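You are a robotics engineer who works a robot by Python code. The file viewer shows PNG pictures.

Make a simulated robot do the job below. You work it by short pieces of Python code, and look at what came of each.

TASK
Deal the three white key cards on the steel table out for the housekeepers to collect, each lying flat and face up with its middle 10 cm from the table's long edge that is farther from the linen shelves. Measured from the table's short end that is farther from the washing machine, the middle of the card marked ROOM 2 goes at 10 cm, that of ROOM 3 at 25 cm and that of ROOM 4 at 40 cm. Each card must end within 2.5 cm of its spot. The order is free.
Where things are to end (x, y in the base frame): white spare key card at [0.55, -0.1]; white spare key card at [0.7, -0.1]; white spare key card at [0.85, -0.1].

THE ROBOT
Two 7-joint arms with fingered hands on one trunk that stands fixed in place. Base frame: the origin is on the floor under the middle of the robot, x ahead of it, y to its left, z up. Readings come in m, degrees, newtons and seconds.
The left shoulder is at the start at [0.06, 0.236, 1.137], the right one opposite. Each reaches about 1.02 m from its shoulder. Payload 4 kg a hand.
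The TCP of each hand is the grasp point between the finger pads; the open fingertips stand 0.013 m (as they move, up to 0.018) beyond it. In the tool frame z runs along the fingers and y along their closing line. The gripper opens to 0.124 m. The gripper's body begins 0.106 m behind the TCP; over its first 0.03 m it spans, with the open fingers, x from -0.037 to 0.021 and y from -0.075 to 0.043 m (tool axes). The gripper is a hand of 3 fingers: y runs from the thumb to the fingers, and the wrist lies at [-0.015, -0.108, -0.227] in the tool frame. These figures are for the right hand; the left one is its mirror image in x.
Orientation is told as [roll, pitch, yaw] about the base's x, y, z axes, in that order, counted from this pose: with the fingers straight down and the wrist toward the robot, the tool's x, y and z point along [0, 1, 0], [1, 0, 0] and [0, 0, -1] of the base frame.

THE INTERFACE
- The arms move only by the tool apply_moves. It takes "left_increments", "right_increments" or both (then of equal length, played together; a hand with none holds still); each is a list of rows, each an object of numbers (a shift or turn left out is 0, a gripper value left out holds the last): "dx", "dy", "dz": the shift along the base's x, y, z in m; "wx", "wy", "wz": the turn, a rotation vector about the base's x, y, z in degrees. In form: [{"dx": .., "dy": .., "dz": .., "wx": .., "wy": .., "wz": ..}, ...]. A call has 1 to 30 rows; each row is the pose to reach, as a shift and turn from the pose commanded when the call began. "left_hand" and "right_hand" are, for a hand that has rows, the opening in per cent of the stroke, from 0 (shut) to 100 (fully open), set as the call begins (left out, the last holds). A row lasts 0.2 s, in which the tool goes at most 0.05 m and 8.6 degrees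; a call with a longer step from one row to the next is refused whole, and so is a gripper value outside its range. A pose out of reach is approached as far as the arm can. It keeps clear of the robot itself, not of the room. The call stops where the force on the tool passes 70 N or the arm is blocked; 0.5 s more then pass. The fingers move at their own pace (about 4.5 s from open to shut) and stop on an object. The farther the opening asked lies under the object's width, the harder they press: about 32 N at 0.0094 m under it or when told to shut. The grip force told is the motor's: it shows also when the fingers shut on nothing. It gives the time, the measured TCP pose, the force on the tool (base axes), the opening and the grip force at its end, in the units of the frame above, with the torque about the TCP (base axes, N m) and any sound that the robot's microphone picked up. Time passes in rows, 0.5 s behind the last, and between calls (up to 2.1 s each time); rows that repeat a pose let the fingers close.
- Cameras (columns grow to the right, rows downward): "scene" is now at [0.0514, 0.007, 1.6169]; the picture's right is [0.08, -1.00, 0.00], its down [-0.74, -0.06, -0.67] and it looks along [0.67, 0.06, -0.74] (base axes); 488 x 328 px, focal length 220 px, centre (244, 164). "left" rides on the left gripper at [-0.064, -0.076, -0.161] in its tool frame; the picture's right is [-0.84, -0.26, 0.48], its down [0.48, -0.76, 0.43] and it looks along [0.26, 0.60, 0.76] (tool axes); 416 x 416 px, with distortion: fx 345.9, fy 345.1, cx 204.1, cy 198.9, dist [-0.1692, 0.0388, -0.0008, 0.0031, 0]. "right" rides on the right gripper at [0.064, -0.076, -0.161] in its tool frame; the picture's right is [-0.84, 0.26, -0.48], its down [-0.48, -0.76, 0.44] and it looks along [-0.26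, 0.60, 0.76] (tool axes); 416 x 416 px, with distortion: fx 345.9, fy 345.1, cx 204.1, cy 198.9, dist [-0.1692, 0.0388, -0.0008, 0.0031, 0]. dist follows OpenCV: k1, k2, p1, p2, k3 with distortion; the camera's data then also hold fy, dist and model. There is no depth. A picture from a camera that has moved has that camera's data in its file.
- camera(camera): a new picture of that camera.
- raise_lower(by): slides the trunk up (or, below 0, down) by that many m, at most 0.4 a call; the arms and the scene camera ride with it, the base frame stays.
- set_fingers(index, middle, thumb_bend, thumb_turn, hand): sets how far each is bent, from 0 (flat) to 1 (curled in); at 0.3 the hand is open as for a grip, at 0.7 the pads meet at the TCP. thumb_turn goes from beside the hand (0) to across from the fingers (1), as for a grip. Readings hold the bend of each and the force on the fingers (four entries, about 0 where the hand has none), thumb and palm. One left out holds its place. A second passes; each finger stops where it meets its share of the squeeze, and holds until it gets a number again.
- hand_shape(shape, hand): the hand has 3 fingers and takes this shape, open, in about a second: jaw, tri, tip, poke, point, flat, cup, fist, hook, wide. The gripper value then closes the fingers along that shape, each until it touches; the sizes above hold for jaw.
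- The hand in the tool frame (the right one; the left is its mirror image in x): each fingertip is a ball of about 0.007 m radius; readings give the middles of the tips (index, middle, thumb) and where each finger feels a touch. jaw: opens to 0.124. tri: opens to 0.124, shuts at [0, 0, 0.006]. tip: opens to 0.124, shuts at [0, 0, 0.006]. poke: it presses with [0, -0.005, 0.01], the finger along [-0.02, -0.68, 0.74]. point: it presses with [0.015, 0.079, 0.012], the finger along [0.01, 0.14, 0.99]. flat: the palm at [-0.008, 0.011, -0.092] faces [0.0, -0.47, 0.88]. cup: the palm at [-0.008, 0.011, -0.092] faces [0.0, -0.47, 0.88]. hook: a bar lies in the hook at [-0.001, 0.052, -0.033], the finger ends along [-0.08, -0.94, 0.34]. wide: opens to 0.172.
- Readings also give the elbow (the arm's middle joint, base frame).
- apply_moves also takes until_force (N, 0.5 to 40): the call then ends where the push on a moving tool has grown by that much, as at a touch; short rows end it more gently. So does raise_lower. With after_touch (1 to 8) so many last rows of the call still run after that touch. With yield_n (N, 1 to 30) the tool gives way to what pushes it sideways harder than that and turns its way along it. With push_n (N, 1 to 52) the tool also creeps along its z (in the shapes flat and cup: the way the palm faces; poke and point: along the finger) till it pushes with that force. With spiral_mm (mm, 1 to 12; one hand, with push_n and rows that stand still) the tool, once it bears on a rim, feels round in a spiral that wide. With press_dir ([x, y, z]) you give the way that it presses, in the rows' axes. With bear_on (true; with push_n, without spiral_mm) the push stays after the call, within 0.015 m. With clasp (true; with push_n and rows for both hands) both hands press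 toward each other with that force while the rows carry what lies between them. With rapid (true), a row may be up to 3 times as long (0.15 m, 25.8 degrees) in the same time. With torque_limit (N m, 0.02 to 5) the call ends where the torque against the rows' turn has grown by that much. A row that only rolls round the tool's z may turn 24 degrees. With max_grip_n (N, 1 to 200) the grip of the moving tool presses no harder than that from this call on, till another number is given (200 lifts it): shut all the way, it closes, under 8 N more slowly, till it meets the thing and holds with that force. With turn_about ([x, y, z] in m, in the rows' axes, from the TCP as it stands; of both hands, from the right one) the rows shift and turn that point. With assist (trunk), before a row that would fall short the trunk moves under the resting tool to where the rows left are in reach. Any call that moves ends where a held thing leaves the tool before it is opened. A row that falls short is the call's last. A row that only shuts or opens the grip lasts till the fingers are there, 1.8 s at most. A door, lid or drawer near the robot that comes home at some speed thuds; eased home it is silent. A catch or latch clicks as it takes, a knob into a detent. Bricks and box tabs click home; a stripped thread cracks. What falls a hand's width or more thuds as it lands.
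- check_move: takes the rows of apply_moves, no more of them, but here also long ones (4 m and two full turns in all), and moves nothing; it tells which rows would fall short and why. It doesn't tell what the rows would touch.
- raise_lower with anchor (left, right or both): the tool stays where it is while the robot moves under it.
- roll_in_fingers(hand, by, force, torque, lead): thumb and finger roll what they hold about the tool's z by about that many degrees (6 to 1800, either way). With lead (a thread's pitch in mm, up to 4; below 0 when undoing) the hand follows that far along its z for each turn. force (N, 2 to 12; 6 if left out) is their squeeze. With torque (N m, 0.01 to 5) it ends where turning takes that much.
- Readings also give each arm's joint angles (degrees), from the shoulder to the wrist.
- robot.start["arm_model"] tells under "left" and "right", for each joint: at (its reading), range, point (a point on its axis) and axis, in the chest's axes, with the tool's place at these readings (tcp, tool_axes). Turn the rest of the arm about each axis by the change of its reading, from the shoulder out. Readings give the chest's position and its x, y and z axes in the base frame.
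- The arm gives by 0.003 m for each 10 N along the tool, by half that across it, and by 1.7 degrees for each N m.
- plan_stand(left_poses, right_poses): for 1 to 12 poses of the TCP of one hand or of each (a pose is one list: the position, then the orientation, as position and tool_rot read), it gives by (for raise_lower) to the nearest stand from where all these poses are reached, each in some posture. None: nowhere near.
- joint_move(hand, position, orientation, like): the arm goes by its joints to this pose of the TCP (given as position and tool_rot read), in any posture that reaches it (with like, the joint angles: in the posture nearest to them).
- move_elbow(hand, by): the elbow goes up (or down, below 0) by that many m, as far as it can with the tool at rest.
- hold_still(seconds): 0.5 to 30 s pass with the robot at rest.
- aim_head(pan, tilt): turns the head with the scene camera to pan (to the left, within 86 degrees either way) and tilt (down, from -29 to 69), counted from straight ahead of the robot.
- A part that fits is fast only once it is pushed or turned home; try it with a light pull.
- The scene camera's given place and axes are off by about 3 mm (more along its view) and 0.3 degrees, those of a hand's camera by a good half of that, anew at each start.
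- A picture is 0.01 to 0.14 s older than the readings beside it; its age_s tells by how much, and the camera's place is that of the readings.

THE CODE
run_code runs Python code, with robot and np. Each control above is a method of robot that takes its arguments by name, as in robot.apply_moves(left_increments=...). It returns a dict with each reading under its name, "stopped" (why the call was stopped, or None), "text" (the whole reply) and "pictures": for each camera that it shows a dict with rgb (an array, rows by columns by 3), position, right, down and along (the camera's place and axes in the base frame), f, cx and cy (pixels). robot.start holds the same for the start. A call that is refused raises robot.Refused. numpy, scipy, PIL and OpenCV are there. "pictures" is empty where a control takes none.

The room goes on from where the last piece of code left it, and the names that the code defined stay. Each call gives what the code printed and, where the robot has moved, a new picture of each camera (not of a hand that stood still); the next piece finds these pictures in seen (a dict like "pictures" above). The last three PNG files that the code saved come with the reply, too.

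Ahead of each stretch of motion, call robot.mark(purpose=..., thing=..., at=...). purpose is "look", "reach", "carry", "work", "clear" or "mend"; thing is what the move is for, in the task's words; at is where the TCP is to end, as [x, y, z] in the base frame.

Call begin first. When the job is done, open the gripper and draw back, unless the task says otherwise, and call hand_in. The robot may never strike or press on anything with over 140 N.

Request:
begin()

```text
The code runs in /workdir/runs/start0.
time_s: 0.0
left_position: [0.4815, 0.2913, 1.1298]
left_tool_rot: [-0.1, -0.1, -0.1]
left_wrist_force: [1.0, -0.4, 0.4]
left_wrist_torque: [0.01, 0.01, 0.0]
left_grip_width: 0.1237
left_gripper_force: 0.0
left_shape: jaw
left_bend: [0.3, 0.3, 0.3, 0.98]
left_finger forces: [0.1, 0.0, 0.0, 0.0, 0.0, 0.0]
left_fingertips: [[-0.0077, 0.0692, 0.0049], [0.0087, 0.0686, 0.0052], [-0.0003, -0.0687, 0.0022]]
left_joint angles: [9.2, -8.9, 9.9, 131.4, -39.6, 24.1, 26.1]
left_elbow: [0.0405, 0.3577, 1.5139]
right_position: [0.7083, -0.2217, 1.0571]
right_tool_rot: [0.1, 0.1, 0.0]
right_wrist_force: [-0.3, -0.7, 0.5]
right_wrist_torque: [-0.01, 0.02, -0.01]
right_grip_width: 0.1237
right_gripper_force: 0.1
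right_shape: jaw
right_bend: [0.3, 0.3, 0.3, 0.98]
right_finger forces: [0.0, 0.0, 0.1, 0.0, 0.1, 0.0]
right_fingertips: [[0.008, 0.0696, 0.0056], [-0.009, 0.0686, 0.005], [0.0001, -0.0686, 0.0019]]
right_joint angles: [-15.4, 28.5, -13.4, 99.2, -39.8, 20.6, 32.4]
right_elbow: [0.2798, -0.3019, 1.4644]
trunk travel left (down, up): [-0.5, 0.09]
chest position: [0.002, 0.0004, 1.1363]
chest axes: [[1.0, 0.0, -0.0016], [0.0, 1.0, -0.0002], [0.0016, 0.0002, 1.0]]
head pan, tilt: [4.8, 47.7]
at 0 s; pictures: scene, right, left
```

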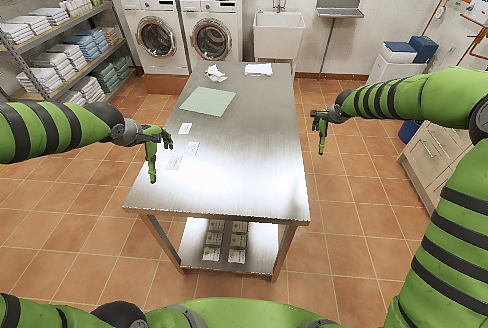

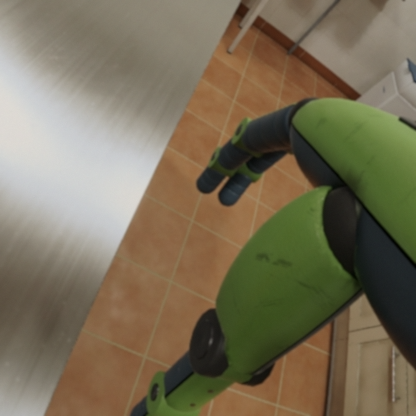

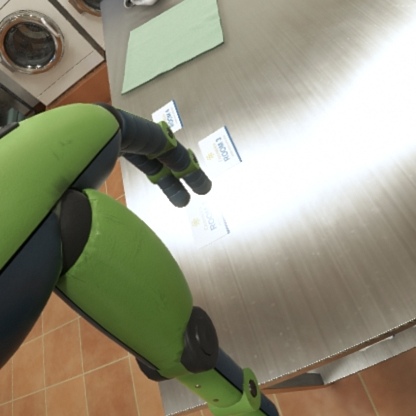

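```python
from PIL import Image
import cv2
s=robot.start
print(s.keys())
for k,p in s['pictures'].items():
    print(k,{a:b for a,b in p.items() if a!='rgb'})
print(s['arm_model'])
def up(rgb,name,box=None,k=3):
    im=Image.fromarray(np.asarray(rgb,dtype=np.uint8))
    if box: im=im.crop(box)
    im=im.resize((im.width*k,im.height*k),Image.BICUBIC); im.save(name)
up(s['pictures']['scene']['rgb'],'a.png',k=3)
up(s['pictures']['left']['rgb'],'b.png',(130,80,280,270),k=6)
up(s['pictures']['scene']['rgb'],'c.png',(110,100,330,240),k=6)
```

```text
dict_keys(['stopped', 'text', 'time_s', 'left_position', 'left_tool_rot', 'left_wrist_force', 'left_wrist_torque', 'left_grip_width', 'left_gripper_force', 'left_shape', 'left_bend', 'left_finger forces', 'left_fingertips', 'left_joint angles', 'left_elbow', 'right_position', 'right_tool_rot', 'right_wrist_force', 'right_wrist_torque', 'right_grip_width', 'right_gripper_force', 'right_shape', 'right_bend', 'right_finger forces', 'right_fingertips', 'right_joint angles', 'right_elbow', 'trunk travel left (down, up)', 'chest position', 'chest axes', 'head pan, tilt', 'pictures', 'arm_model'])
scene {'position': array([0.0514, 0.007 , 1.6169]), 'right': array([ 8.430e-02, -9.964e-01,  1.000e-04]), 'down': array([-0.738 , -0.0625, -0.6719]), 'along': array([ 0.6695,  0.0566, -0.7407]), 'f': 220.4, 'cx': 244.0, 'cy': 164.0, 'age_s': 0.026}
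right {'position': array([ 0.6322, -0.1585,  1.2183]), 'right': array([ 0.2567, -0.8377,  0.482 ]), 'down': array([-0.7599, -0.483 , -0.4349]), 'along': array([ 0.5972, -0.2547, -0.7606]), 'f': 345.9, 'cx': 204.1, 'cy': 198.9, 'fy': 345.1, 'dist': array([-0.1692,  0.0388, -0.0008,  0.0031,  0.    ]), 'model': 'radial', 'age_s': 0.043}
left {'position': array([0.4047, 0.2271, 1.2923]), 'right': array([-0.2588, -0.8368, -0.4825]), 'down': array([-0.7591,  0.4851, -0.4341]), 'along': array([ 0.5973,  0.254 , -0.7608]), 'f': 345.9, 'cx': 204.1, 'cy': 198.9, 'fy': 345.1, 'dist': array([-0.1692,  0.0388, -0.0008,  0.0031,  0.    ]), 'model': 'radial', 'age_s': 0.03}
{'left': {'at': [9.22, -8.94, 9.94, 131.44, -39.59, 24.06, 26.15], 'range': [[-129.0, 129.0], [-84.0, 118.0], [-147.0, 147.0], [2.0, 147.0], [-164.0, 164.0], [-115.0, 115.0], [-172.0, 172.0]], 'point': [[0.0585, 0.1764, -0.1612], [0.0582, 0.2353, 0.0004], [0.0397, 0.2729, 0.1121], [0.0354, 0.3622, 0.3786], [0.1567, 0.3511, 0.3498], [0.3696, 0.3058, 0.2218], [0.4119, 0.3058, 0.1659]], 'axis': [[-0.0015, 0.3427, 0.9395], [-0.1597, 0.9273, -0.3385], [0.155, -0.3151, -0.9363], [0.011, 0.9483, -0.3173], [-0.8431, 0.1794, 0.507], [0.3512, 0.8977, 0.2662], [-0.6037, -0.0003, 0.7972]], 'slides': [False, False, False, False, False, False, False], 'tcp': [0.4778, 0.2908, -0.0047], 'tool_axes': [[-0.0002, 1.0, 0.0002], [1.0, 0.0002, 0.0023], [0.0023, 0.0002, -1.0]]}, 'right': {'at': [-15.41, 28.45, -13.45, 99.23, -39.77, 20.63, 32.42], 'range': [[-129.0, 129.0], [-84.0, 118.0], [-147.0, 147.0], [2.0, 147.0], [-164.0, 164.0], [-115.0, 115.0], [-172.0, 172.0]], 'point': [[0.0585, -0.1768, -0.1613], [0.0582, -0.2358, 0.0003], [0.1128, -0.2576, 0.1041], [0.2751, -0.3021, 0.3292], [0.3937, -0.2857, 0.2929], [0.5963, -0.238, 0.1497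], [0.6385, -0.238, 0.0939]], 'axis': [[0.0015, 0.3431, -0.9393], [-0.2662, 0.9055, 0.3304], [0.458, -0.1828, 0.87], [-0.0617, 0.9698, 0.2362], [0.8019, 0.189, -0.5667], [-0.4275, 0.8442, -0.3234], [0.6035, 0.0002, -0.7974]], 'slides': [False, False, False, False, False, False, False], 'tcp': [0.7044, -0.2229, -0.0768], 'tool_axes': [[0.0, 1.0, 0.0002], [1.0, 0.0, 0.0021], [0.0021, 0.0002, -1.0]]}}
at 0 s; pictures: a.png, b.png, c.png
```

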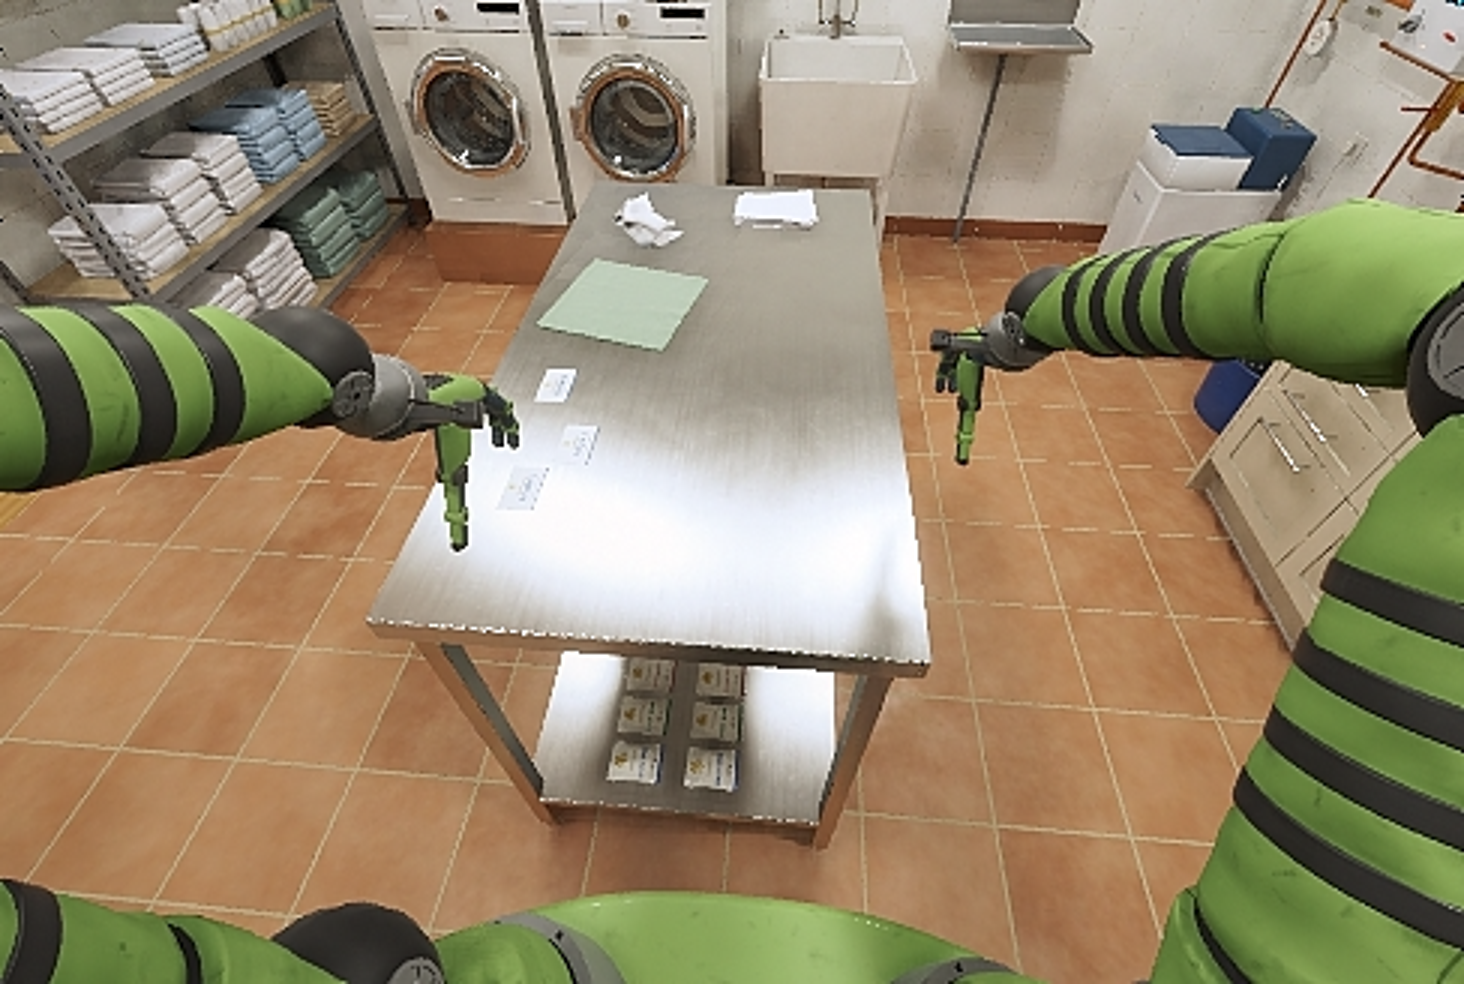

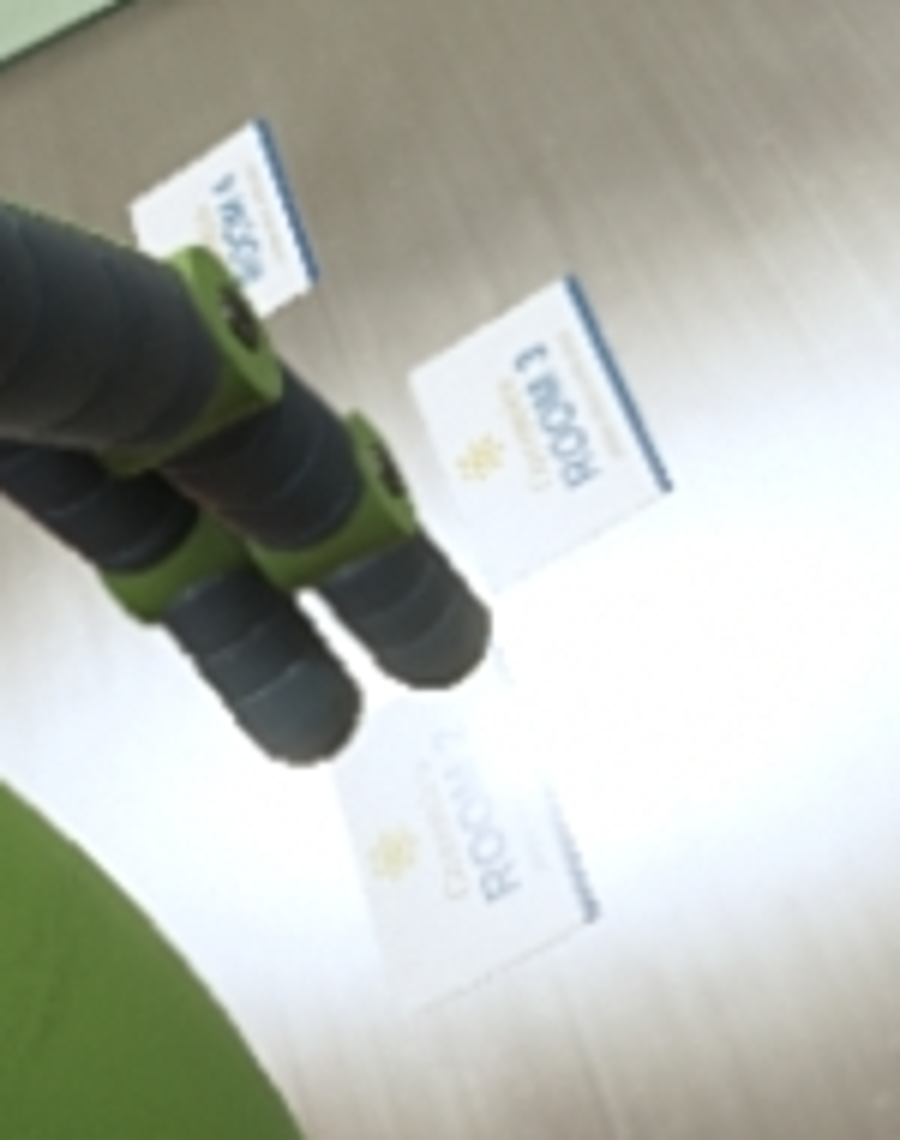

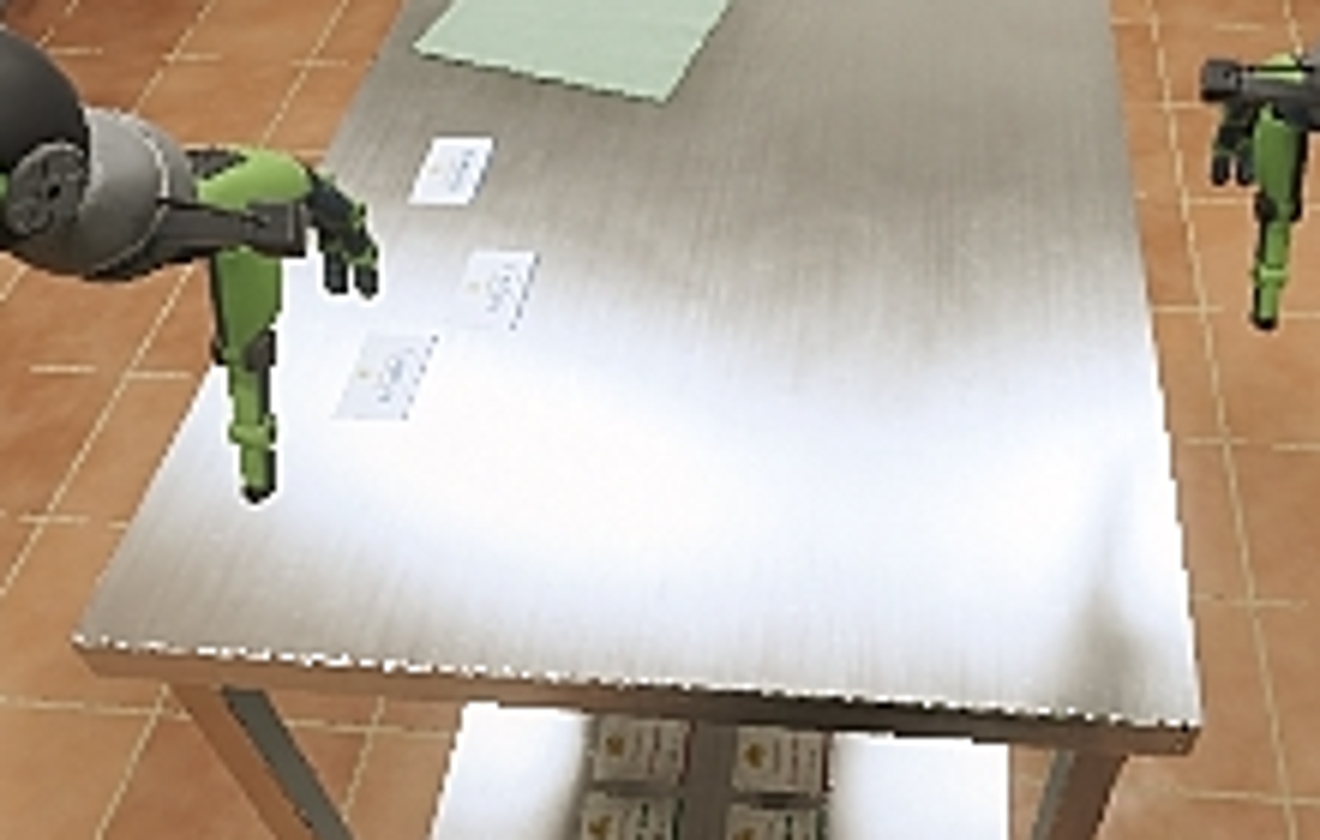

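```python
def ray(p,u,v):
    if 'dist' in p:
        K=np.array([[p['f'],0,p['cx']],[0,p['fy'],p['cy']],[0,0,1]])
        n=cv2.undistortPointsIter(np.array([[[u,v]]],float),K,np.array(p['dist']),None,None,(3,100,1e-9))[0,0]
    else: n=[(u-p['cx'])/p['f'],(v-p['cy'])/p['f']]
    d=n[0]*p['right']+n[1]*p['down']+p['along']
    return np.array(p['position']),d/np.linalg.norm(d)
def onz(p,u,v,z):
    o,d=ray(p,u,v); return o+d*(z-o[2])/d[2]
def proj(p,X):
    r=np.array(X)-p['position']; c=np.array([r@p['right'],r@p['down'],r@p['along']])
    if 'dist' in p:
        K=np.array([[p['f'],0,p['cx']],[0,p['fy'],p['cy']],[0,0,1]])
        return cv2.projectPoints(c.T.reshape(-1,3),np.zeros(3),np.zeros(3),K,np.array(p['dist']))[0].reshape(-1,2)
    return np.array([p['cx']+p['f']*c[0]/c[2],p['cy']+p['f']*c[1]/c[2]]).T.reshape(-1,2)
def tri(rs):
    A=np.zeros((3,3));b=np.zeros(3)
    for o,d in rs:
        M=np.eye(3)-np.outer(d,d);A+=M;b+=M@o
    X=np.linalg.solve(A,b)
    return X,[float(np.linalg.norm(np.cross(X-o,d))) for o,d in rs]
np.set_printoptions(precision=4,suppress=True)
S=s['pictures']['scene'];L=s['pictures']['left'];R=s['pictures']['right']
for l,c in [((410,375),(472,252)),((572,275),(540,252)),((672,490),(515,330)),((130,207),(434,137)),((262,120),(497,139)),((320,280),(473,205)),((600,920),(407,419)),((412,1010),(332,417))]:
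    print(tri([ray(L,130+l[0]/6,80+l[1]/6),ray(S,110+c[0]/6,100+c[1]/6)]))
for z in (0.8,0.85,0.88,0.9):
    print(z,[onz(S,u,v,z) for u,v in [(110+73/6,100+637/6),(110+1202/6,100+725/6),(595/3,184/3),(870/3,191/3)]])
```

```text
(array([0.7927, 0.328 , 0.9268]), [0.0010988892833910771, 0.001098889283390789])
(array([0.8118, 0.2812, 0.9109]), [0.0006082391648180857, 0.0006082391648178943])
(array([0.7302, 0.2823, 0.9074]), [0.0009734413932754645, 0.0009734413932754532])
(array([0.9252, 0.3933, 0.9292]), [0.0016999761726857352, 0.001699976172685737])
(array([0.9535, 0.3501, 0.9084]), [0.0015622831914584372, 0.0015622831914581662])
(array([0.8569, 0.3455, 0.9178]), [0.00022138265462063884, 0.00022138265462077922])
(array([0.631 , 0.3353, 0.9133]), [0.0001565920688726404, 0.00015659206887261003])
(array([0.6374, 0.3905, 0.9041]), [0.0033756479200131983, 0.003375647920013324])
0.8 [array([0.5041, 0.5665, 0.8   ]), array([ 0.5024, -0.2249,  0.8   ]), array([1.9532, 0.565 , 0.8   ]), array([ 1.9735, -0.2239,  0.8   ])]
0.85 [array([0.4764, 0.5323, 0.85  ]), array([ 0.4748, -0.2107,  0.85  ]), array([1.8368, 0.5308, 0.85  ]), array([ 1.8558, -0.2098,  0.85  ])]
0.88 [array([0.4597, 0.5117, 0.88  ]), array([ 0.4582, -0.2022,  0.88  ]), array([1.767 , 0.5103, 0.88  ]), array([ 1.7852, -0.2013,  0.88  ])]
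0.9 [array([0.4487, 0.498 , 0.9   ]), array([ 0.4472, -0.1965,  0.9   ]), array([1.7204, 0.4967, 0.9   ]), array([ 1.7382, -0.1956,  0.9   ])]
at 0 s; pictures: none, as the robot has not moved
```

```python
Z=0.901
for n,pts in {'3':[(410,375),(572,275),(672,490)],'4':[(130,207),(262,120),(320,280)],'2':[(600,920),(412,1010)]}.items():
    print(n,'L',[onz(L,130+u/6-.5,80+v/6-.5,Z)[:2] for u,v in pts])
for n,pts in {'3':[(472,252),(540,252),(515,330),(445,330)],'4':[(434,137),(497,139),(473,205),(408,203)],'2':[(368,334),(440,334),(407,419),(332,417)]}.items():
    P=np.array([onz(S,110+u/6,100+v/6,Z)[:2] for u,v in pts]);print(n,'S',list(P),P.mean(0))
p0=np.array(s['left_position']);r0=np.array(s['right_position'])
def row(d,w=(0,0,0)): return dict(dx=float(d[0]),dy=float(d[1]),dz=float(d[2]),wx=float(w[0]),wy=float(w[1]),wz=float(w[2]))
W=[(0.68,0.365,0.96),(0.68,0.365,0.915),(0.55,-0.1,0.915),(0.55,-0.1,0.96),(0.78,0.31,0.96),(0.78,0.31,0.915),(0.7,-0.1,0.915),(0.7,-0.1,0.96),(0.92,0.38,0.96),(0.92,0.38,0.915),(0.85,-0.1,0.915),(0.85,-0.1,1.0)]
print(robot.check_move(left_increments=[row(np.array(w)-p0) for w in W])['text'])
print(robot.check_move(left_increments=[row(np.array(w)-p0) for w in W],right_increments=[row(np.array((0.64,-0.40,1.08))-r0) for w in W])['text'])
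```

```text
3 L [array([0.8234, 0.3358]), array([0.823 , 0.2829]), array([0.7382, 0.2834])]
4 L [array([0.9653, 0.4054]), array([0.9639, 0.3521]), array([0.8794, 0.3515])]
2 L [array([0.6395, 0.3391]), array([0.642 , 0.3893])]
3 S [array([0.8187, 0.3396]), array([0.8233, 0.2852]), array([0.7351, 0.2849]), array([0.7306, 0.3379])] [0.7769 0.3119]
4 S [array([0.9634, 0.4109]), array([0.9653, 0.3549]), array([0.8758, 0.3535]), array([0.8738, 0.4082])] [0.9196 0.3818]
2 S [array([0.7215, 0.3948]), array([0.7261, 0.3405]), array([0.641 , 0.3412]), array([0.6383, 0.3951])] [0.6817 0.3679]
every row is in reach
left fingertips at the last pose, as now bent (base frame): [[0.918, -0.108, 0.996], [0.918, -0.091, 0.996], [0.78, -0.1, 0.999]]
every row is in reach
left fingertips at the last pose, as now bent (base frame): [[0.918, -0.108, 0.996], [0.918, -0.091, 0.996], [0.78, -0.1, 0.999]]
right fingertips at the last pose, as now bent (base frame): [[0.707, -0.393, 1.076], [0.707, -0.41, 1.076], [0.569, -0.401, 1.079]]
at 0 s; pictures: scene
```

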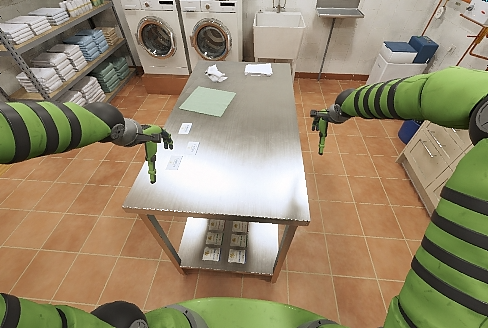

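```python
def ease(n):
    t=np.arange(1,n+1)/n; return t*t*(3-2*t)
def show(r,h='left'):
    print('stopped',r['stopped'],'t',r['time_s'])
    for k in r:
        if k.startswith(h) and 'joint' not in k: print(' ',k,r[k])
C={2:np.array([0.682,0.367]),3:np.array([0.780,0.310]),4:np.array([0.921,0.379])}
G={2:np.array([0.55,-0.1]),3:np.array([0.70,-0.1]),4:np.array([0.85,-0.1])}
tgt=np.array([*C[2],0.945]); rt=np.array([0.68,-0.40,1.06])
robot.mark(purpose='reach',thing='key card ROOM 2',at=tgt.tolist())
e=ease(14)
r=robot.apply_moves(left_increments=[row((tgt-p0)*a) for a in e],right_increments=[row((rt-r0)*a) for a in e],left_hand=28)
print(r['text'])
```

```text
time_s: 4.1
left_position: [0.6809, 0.366, 0.9446]
left_tool_rot: [-0.1, 0.0, -0.1]
left_wrist_force: [0.2, -0.2, 0.4]
left_wrist_torque: [0.04, 0.0, 0.01]
left_grip_width: 0.0354
left_gripper_force: 0.0
left_shape: jaw
left_bend: [0.59, 0.59, 0.59, 1.0]
left_finger forces: [0.0, 0.0, 0.1, 0.0, 0.0, 0.1]
left_fingertips: [[-0.0083, 0.0242, 0.0052], [0.009, 0.024, 0.0053], [0.0002, -0.0255, 0.0081]]
left_joint angles: [14.4, 30.8, 0.8, 104.5, -63.7, 8.3, 40.2]
left_elbow: [0.2901, 0.401, 1.4185]
right_position: [0.6787, -0.4003, 1.0611]
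right_tool_rot: [0.1, 0.1, 0.0]
right_wrist_force: [0.8, 0.0, -0.2]
right_wrist_torque: [-0.01, 0.0, 0.0]
right_grip_width: 0.1237
right_gripper_force: 0.0
right_shape: jaw
right_bend: [0.3, 0.3, 0.3, 0.98]
right_finger forces: [0.1, 0.0, 0.1, 0.1, 0.1, 0.1]
right_fingertips: [[0.008, 0.0696, 0.0056], [-0.009, 0.0686, 0.005], [0.0001, -0.0686, 0.0019]]
right_joint angles: [15.1, 21.2, 2.7, 98.6, -24.6, 21.0, 0.2]
right_elbow: [0.2373, -0.4, 1.4551]
left joints allow a turn about the tool's z of: [180.0, -190.0]
right joints allow a turn about the tool's z of: [170.0, -130.0]
trunk travel left (down, up): [-0.5, 0.09]
chest position: [0.0027, -0.0001, 1.1364]
chest axes: [[1.0, 0.0, -0.0022], [0.0, 1.0, 0.0], [0.0022, 0.0, 1.0]]
head pan, tilt: [4.8, 47.7]
at 4 s; pictures: scene, right, left
```

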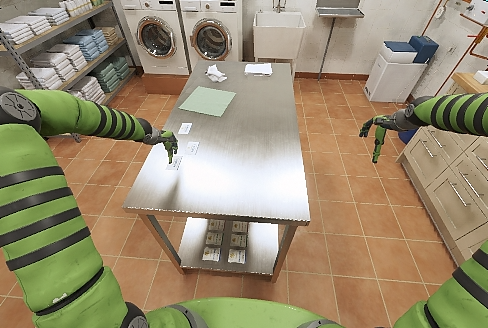

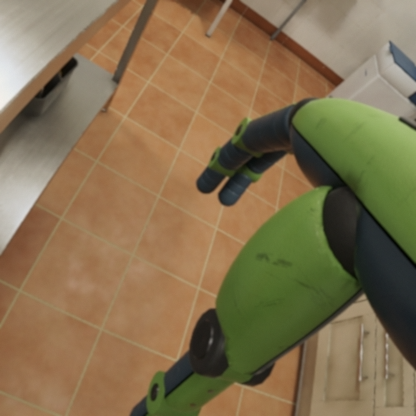

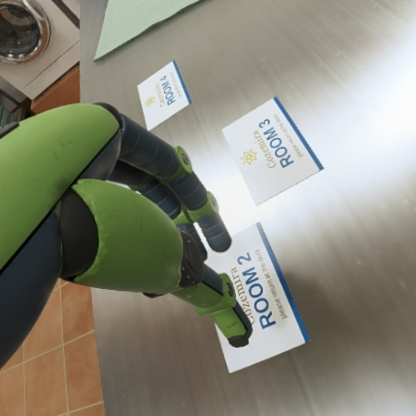

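```python
L1=seen['left']
up(L1['rgb'],'a.png',(120,40,350,390),k=4)
```

```text
at 4 s; pictures: a.png
```

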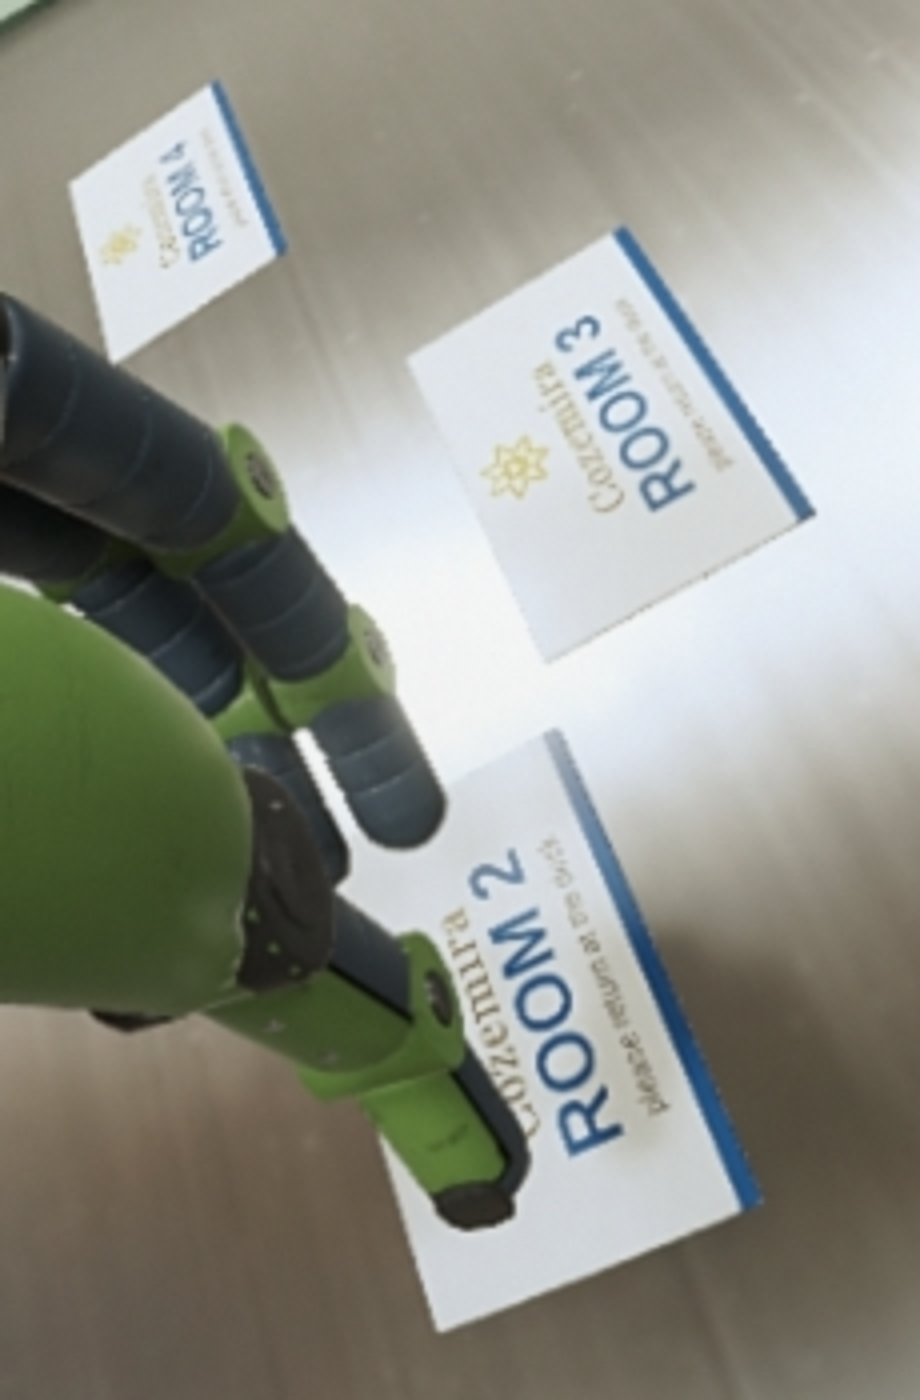

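```python
K1={2:[(557,728),(766,1201),(440,1333)],3:[(406,360),(624,226),(817,515),(547,663)],4:[(68,185),(218,80),(289,251),(113,364)]}
for n,pts in K1.items():
    P=np.array([onz(L1,120+u/4-.5,40+v/4-.5,Z)[:2] for u,v in pts]);print(n,list(P),(P[0]+P[2])/2,np.linalg.norm(np.diff(P,axis=0),axis=1))
for l,c in [((410,375),K1[3][0]),((572,275),K1[3][1]),((672,490),K1[3][2]),((600,920),K1[2][1]),((320,280),K1[4][2])]:
    print(tri([ray(L,130+l[0]/6-.5,80+l[1]/6-.5),ray(L1,120+c[0]/4-.5,40+c[1]/4-.5)]))
```

```text
2 [array([0.7256, 0.3394]), array([0.6405, 0.3385]), array([0.6404, 0.3924])] [0.683  0.3659] [0.085  0.0538]
3 [array([0.8233, 0.3372]), array([0.8235, 0.2836]), array([0.7381, 0.2834]), array([0.7383, 0.3364])] [0.7807 0.3103] [0.0536 0.0854 0.053 ]
4 [array([0.9642, 0.4066]), array([0.9638, 0.3526]), array([0.8779, 0.3522]), array([0.8793, 0.4056])] [0.921  0.3794] [0.054  0.0859 0.0534]
(array([0.8365, 0.3393, 0.8886]), [0.00011204497831865655, 0.00011204497831855289])
(array([0.8263, 0.2834, 0.8981]), [0.00014727158308538296, 0.00014727158308549835])
(array([0.738 , 0.2834, 0.9012]), [6.19356874342479e-05, 6.193568743435805e-05])
(array([0.6408, 0.3393, 0.8989]), [0.00042538305207124157, 0.000425383052071336])
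(array([0.8929, 0.3549, 0.8898]), [0.0001062404141173404, 0.00010624041411741931])
at 4 s; pictures: none, as the robot has not moved
```

```python
C={2:np.array([0.683,0.366]),3:np.array([0.7807,0.3103]),4:np.array([0.921,0.3794])}
robot.mark(purpose='reach',thing='key card ROOM 2',at=[0.683,0.366,0.915])
dzs=[-.004,-.009,-.014,-.019,-.023,-.0255,-.027]+[-.028-.001*i for i in range(9)]
rows=[row((0.002*min(1,(i+1)/4),0,d),(0,3.7*min(1,(i+1)/4),0)) for i,d in enumerate(dzs)]
r=robot.apply_moves(left_increments=rows,until_force=3)
show(r)
```

```text
stopped stopped in row 15 (left hand): the force on the tool changed by as much as was asked; the commanded pose now lies on the row's line, as far along as the tool got t 7.5
  left_position [0.683, 0.3664, 0.916]
  left_tool_rot [-0.2, 3.7, 0.0]
  left_wrist_force [-0.8, 0.8, 1.4]
  left_wrist_torque [0.0, -0.03, 0.0]
  left_grip_width 0.0343
  left_gripper_force 0.1
  left_shape jaw
  left_bend [0.59, 0.59, 0.59, 1.0]
  left_finger forces [1.8, 0.1, 0.0, 0.0, 0.0, 0.1]
  left_fingertips [[-0.0083, 0.0242, 0.0052], [0.009, 0.024, 0.0053], [0.0002, -0.0255, 0.0081]]
  left_touch [[-0.0056, 0.0249, 0.0138], None, None]
  left_elbow [0.3086, 0.4114, 1.3968]
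at 8 s; pictures: scene, left
```

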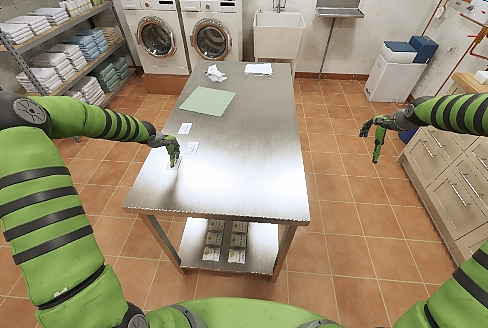

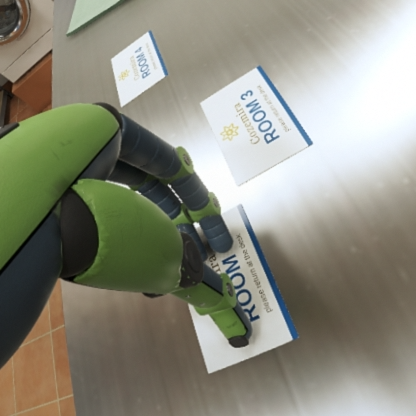

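```python
p=np.array(r['left_position'])
robot.mark(purpose='carry',thing='key card ROOM 2',at=[0.55,-0.1,0.915])
d=np.array([*(G[2]-C[2]),0]);u=d/np.linalg.norm(d)
rows=[row((0,0,0))]*2+[row(u*0.07*a) for a in ease(6)]
r=robot.apply_moves(left_increments=rows,push_n=7,press_dir=[0,0,-1],bear_on=True)
show(r)
```

```text
stopped None t 9.8
  left_position [0.6646, 0.3004, 0.9165]
  left_tool_rot [-0.3, 3.4, 0.1]
  left_wrist_force [0.2, 2.2, 7.1]
  left_still pressing with 7
  left_wrist_torque [-0.01, -0.22, 0.04]
  left_grip_width 0.0349
  left_gripper_force 0.0
  left_shape jaw
  left_bend [0.58, 0.59, 0.59, 1.0]
  left_finger forces [6.6, 0.0, 0.0, 0.0, 0.0, 0.0]
  left_fingertips [[-0.009, 0.0247, 0.0056], [0.009, 0.024, 0.0053], [0.0002, -0.0255, 0.0081]]
  left_touch [[-0.0061, 0.0255, 0.0138], None, None]
  left_elbow [0.3203, 0.3293, 1.4308]
at 10 s; pictures: scene, left
```

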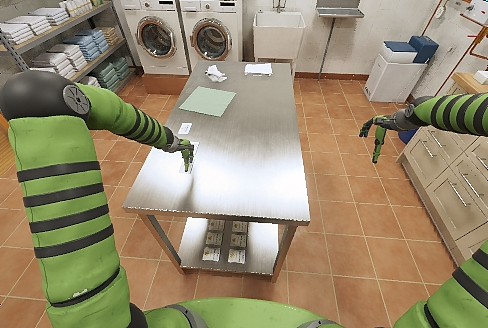

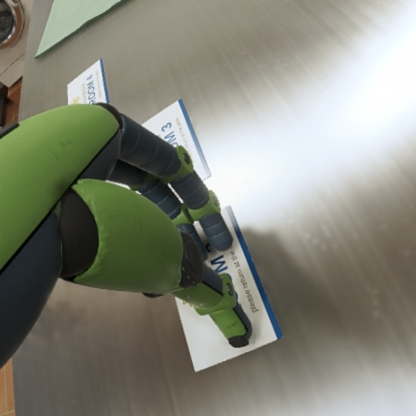

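```python
def topview(p,c,half=0.08,res=0.0002,z=0.901,name='t.png',marks=()):
    n=int(2*half/res)
    xs=c[0]+half-(np.arange(n)+.5)*res; ys=c[1]+half-(np.arange(n)+.5)*res
    X=np.stack(np.broadcast_arrays(xs[:,None],ys[None,:],z),-1).reshape(-1,3)
    uv=proj(p,X).reshape(n,n,2).astype(np.float32)
    if 'dist' not in p: uv-=0.5
    im=cv2.remap(np.asarray(p['rgb'],np.uint8),uv[...,0],uv[...,1],cv2.INTER_CUBIC)
    st=0.02 if half<0.15 else 0.05
    for v in np.arange(np.ceil((c[0]-half)/st),(c[0]+half)/st)*st:
        i=int((c[0]+half-v)/res); cv2.line(im,(0,i),(15,i),(255,0,0),1); cv2.putText(im,'%.2f'%v,(17,i+4),0,0.4,(255,0,0))
    for v in np.arange(np.ceil((c[1]-half)/st),(c[1]+half)/st)*st:
        i=int((c[1]+half-v)/res); cv2.line(im,(i,0),(i,15),(255,0,0),1); cv2.putText(im,'%.2f'%v,(i-15,28),0,0.4,(255,0,0))
    for m in marks:
        a=(int((c[1]+half-m[1]-.027)/res),int((c[0]+half-m[0]-.0428)/res));b=(int((c[1]+half-m[1]+.027)/res),int((c[0]+half-m[0]+.0428)/res))
        cv2.rectangle(im,a,b,(255,0,255),1)
    Image.fromarray(im).save(name)
print(r['text'])
topview(seen['left'],r['left_position'],marks=[r['left_position']])
```

```text
time_s: 9.8
left_position: [0.6646, 0.3004, 0.9165]
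left_tool_rot: [-0.3, 3.4, 0.1]
left_wrist_force: [0.2, 2.2, 7.1]
left_still pressing with: 7
left_wrist_torque: [-0.01, -0.22, 0.04]
left_grip_width: 0.0349
left_gripper_force: 0.0
left_shape: jaw
left_bend: [0.58, 0.59, 0.59, 1.0]
left_finger forces: [6.6, 0.0, 0.0, 0.0, 0.0, 0.0]
left_fingertips: [[-0.009, 0.0247, 0.0056], [0.009, 0.024, 0.0053], [0.0002, -0.0255, 0.0081]]
left_touch: [[-0.0061, 0.0255, 0.0138], -, -]
left_joint angles: [-4.9, 34.9, -16.4, 108.2, -67.4, 4.1, 54.6]
left_elbow: [0.3203, 0.3293, 1.4308]
right_position: [0.6786, -0.4006, 1.0609]
right_tool_rot: [0.1, 0.1, 0.0]
right_wrist_force: [-0.8, -0.1, -0.6]
right_wrist_torque: [-0.01, 0.03, 0.01]
right_grip_width: 0.1237
right_gripper_force: 0.1
right_shape: jaw
right_bend: [0.3, 0.3, 0.3, 0.98]
right_finger forces: [0.1, 0.0, 0.0, 0.0, 0.0, 0.0]
right_fingertips: [[0.008, 0.0696, 0.0056], [-0.009, 0.0686, 0.005], [0.0001, -0.0686, 0.0019]]
right_joint angles: [15.1, 21.3, 2.7, 98.6, -24.6, 21.0, 0.2]
right_elbow: [0.2373, -0.4, 1.4551]
left joints allow a turn about the tool's z of: [0.0, -200.0]
trunk travel left (down, up): [-0.5, 0.09]
chest position: [0.0025, -0.0005, 1.1364]
chest axes: [[1.0, 0.0, -0.002], [0.0, 1.0, 0.0003], [0.002, -0.0003, 1.0]]
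head pan, tilt: [4.8, 47.7]
at 10 s; pictures: t.png
```

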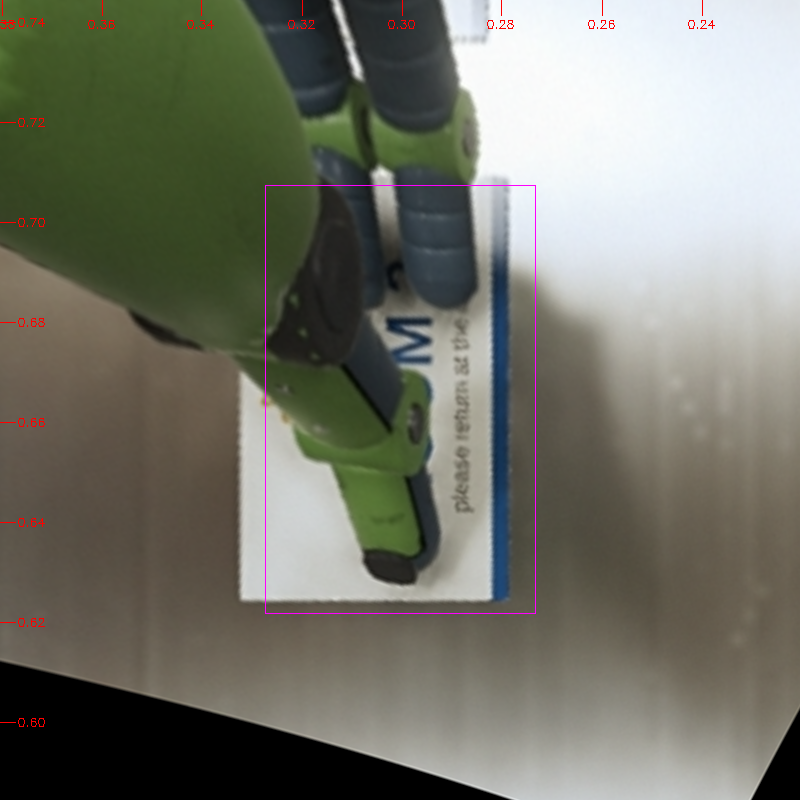

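```python
print(seen['left'].get('age_s'),seen['left']['position'])
c=robot.camera(camera='left');print(c['text']);print(c['pictures']['left']['position'])
topview(c['pictures']['left'],r['left_position'],marks=[c.get('left_position',r['left_position'])])
```

```text
0.026 [0.5973 0.236  1.0811]
taken
[0.5973 0.236  1.0811]
at 10 s; pictures: t.png
```

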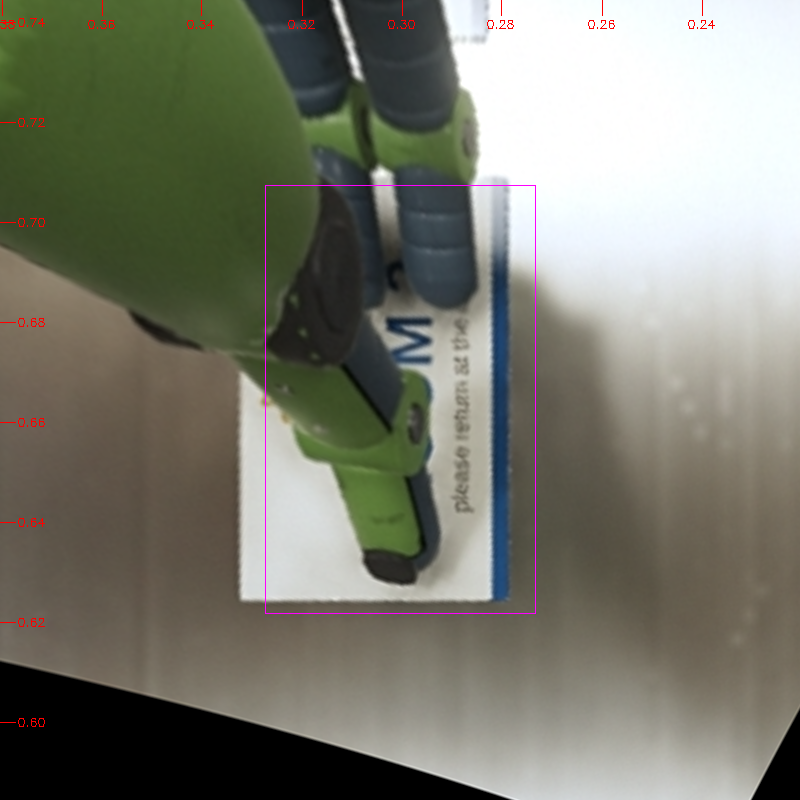

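```python
def trap(dist,step=0.02,ramp=2):
    n=max(1,int(np.ceil(dist/step))+ramp)
    v=np.array([min(1,(i+1)/(ramp+1),(n-i)/(ramp+1)) for i in range(n)]);return np.cumsum(v)/v.sum()
card=np.array([0.6667,0.3054])
d=np.array([*(G[2]-card),0]);u=d/np.linalg.norm(d)
rows=[row(u*0.14*a,(-1.0*min(1,2*a),-1.0*min(1,2*a),0)) for a in trap(0.14,0.018)]
r=robot.apply_moves(left_increments=rows,push_n=10,press_dir=[0,0,-1],bear_on=True)
show(r)
c=robot.camera(camera='left')
topview(c['pictures']['left'],r['left_position'],marks=[r['left_position']])
```

```text
stopped None t 12.4
  left_position [0.6279, 0.1632, 0.9147]
  left_tool_rot [-1.1, 2.2, -0.1]
  left_wrist_force [0.0, 2.1, 12.3]
  left_still pressing with 10
  left_wrist_torque [0.0, -0.3, 0.02]
  left_grip_width 0.0344
  left_gripper_force 0.0
  left_shape jaw
  left_bend [0.59, 0.59, 0.59, 1.0]
  left_finger forces [10.6, 1.2, 0.1, 0.0, 0.7, 0.0]
  left_fingertips [[-0.0071, 0.0243, 0.0047], [0.009, 0.024, 0.0053], [-0.0006, -0.0254, 0.0082]]
  left_touch [[-0.005, 0.0244, 0.012], [0.013, 0.0204, 0.0133], [-0.0002, -0.0246, 0.0145]]
  left_elbow [0.3014, 0.1535, 1.4457]
at 12 s; pictures: scene, left, t.png
```

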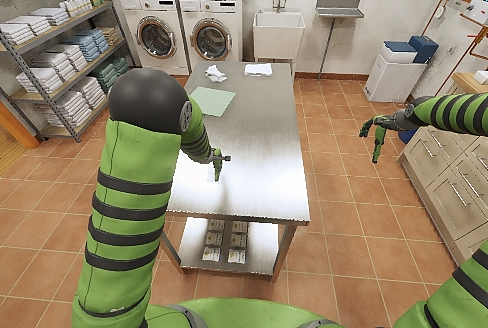

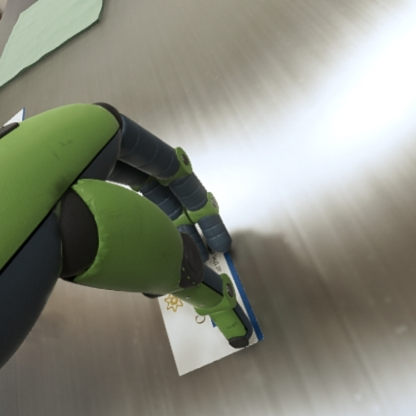

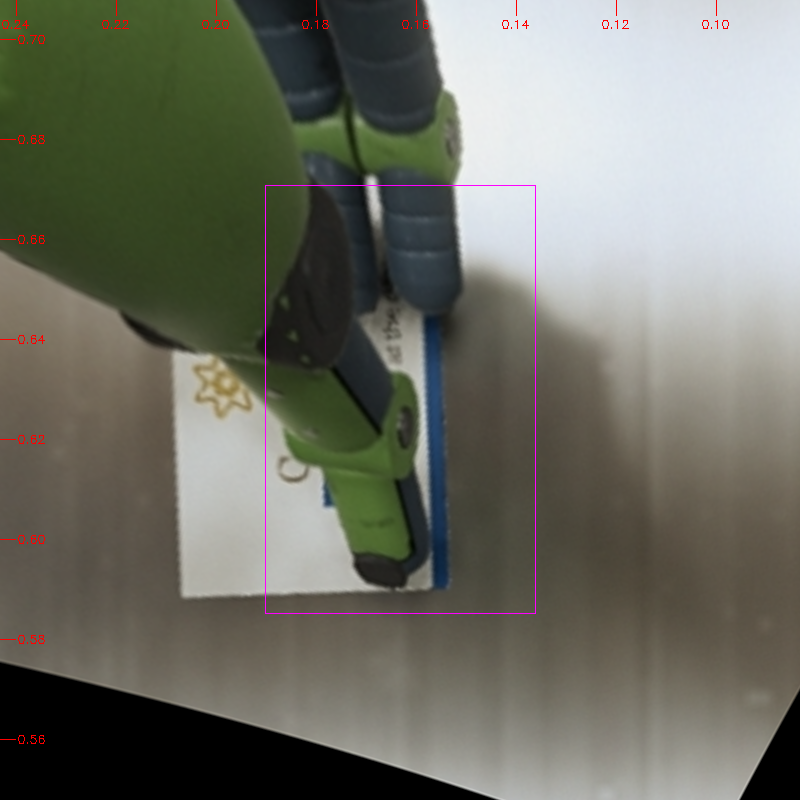

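```python
card=np.array([0.632,0.182]);p=np.array(r['left_position'])
t=card+np.array([0.001,0.012]);dd=t-p[:2]
robot.mark(purpose='mend',thing='key card ROOM 2',at=[*t.tolist(),0.916])
rows=[row((0,0,0.006)),row((*(dd*0.15),0.011)),row((*(dd*0.7),0.012)),row((*dd,0.009)),row((*dd,0.006))]+[row((*dd,0.005-0.001*i)) for i in range(9)]
r=robot.apply_moves(left_increments=rows[:4])
show(r)
topview(robot.camera(camera='left')['pictures']['left'],r['left_position'],marks=[r['left_position']])
```

```text
stopped None t 13.9
  left_position [0.6303, 0.1954, 0.9182]
  left_tool_rot [-1.0, 2.8, -0.2]
  left_wrist_force [0.0, -0.4, 0.5]
  left_wrist_torque [0.01, 0.01, -0.06]
  left_grip_width 0.0346
  left_gripper_force 0.0
  left_shape jaw
  left_bend [0.59, 0.59, 0.59, 1.0]
  left_finger forces [0.1, 0.0, 0.0, 0.1, 0.1, 0.0]
  left_fingertips [[-0.0074, 0.024, 0.0049], [0.0096, 0.0251, 0.0051], [0.0006, -0.0263, 0.0078]]
  left_elbow [0.3073, 0.1893, 1.4462]
at 14 s; pictures: scene, left, t.png
```

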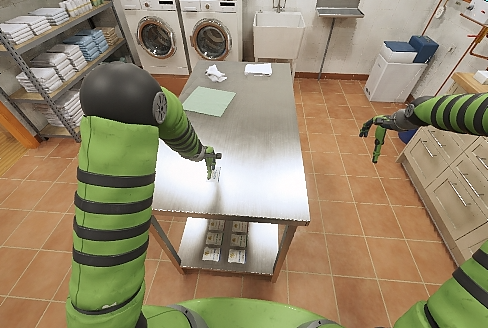

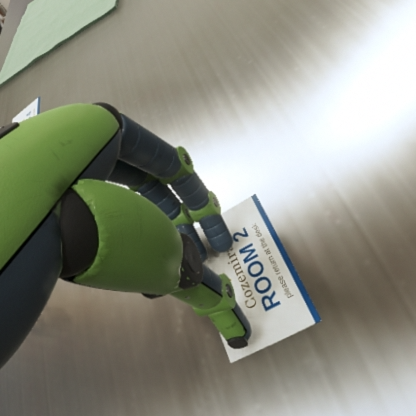

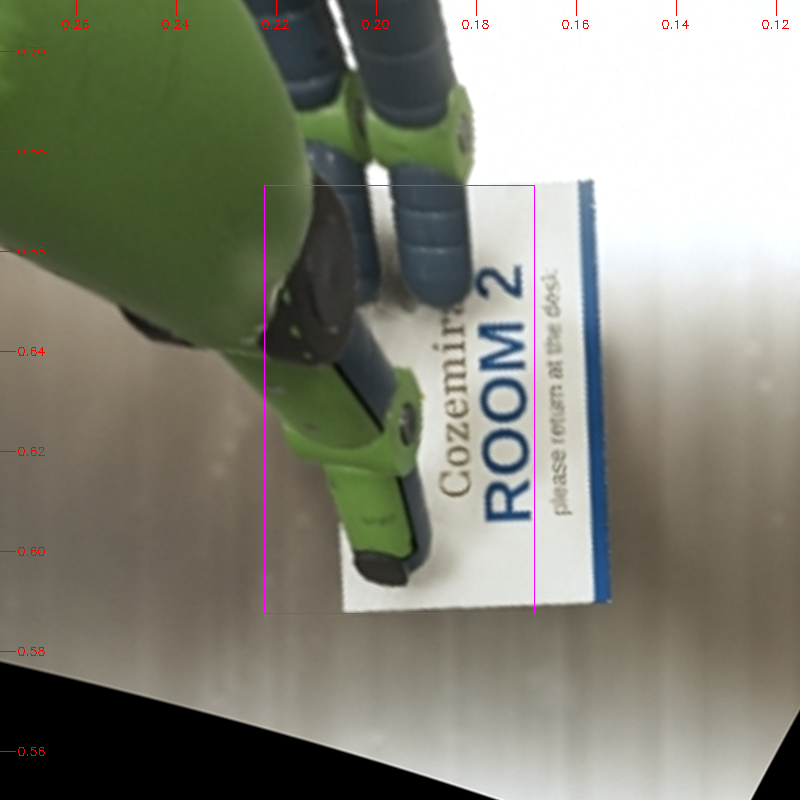

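```python
card=np.array([0.631,0.1815]);p=np.array(r['left_position'])
d=np.array([*(G[2]-card),0]);D=np.linalg.norm(d);u=d/D
D+=0.008
o=np.array([0.001,-0.002,-0.003])
robot.mark(purpose='carry',thing='key card ROOM 2',at=(p+o+u*D).tolist())
rows=[row(o*0.7),row(o)]+[row(o+u*D*a) for a in trap(D,0.022)]
r=robot.apply_moves(left_increments=rows,push_n=4,press_dir=[0,0,-1],bear_on=True)
show(r)
topview(robot.camera(camera='left')['pictures']['left'],r['left_position'],marks=[G[2]])
```

```text
stopped None t 18.0
  left_position [0.5485, -0.0957, 0.9143]
  left_tool_rot [-1.0, 2.6, -0.2]
  left_wrist_force [0.9, 1.0, 4.3]
  left_still pressing with 4
  left_wrist_torque [-0.02, -0.09, -0.02]
  left_grip_width 0.0358
  left_gripper_force 0.2
  left_shape jaw
  left_bend [0.59, 0.59, 0.59, 1.0]
  left_finger forces [3.8, 0.1, 0.1, 0.0, 0.6, 0.0]
  left_fingertips [[-0.0074, 0.024, 0.0049], [0.0096, 0.0251, 0.0051], [0.0005, -0.026, 0.0081]]
  left_touch [[-0.0063, 0.0248, 0.0127], None, [-0.0003, -0.0254, 0.0149]]
  left_elbow [0.2103, -0.0008, 1.4205]
at 18 s; pictures: scene, left, t.png
```

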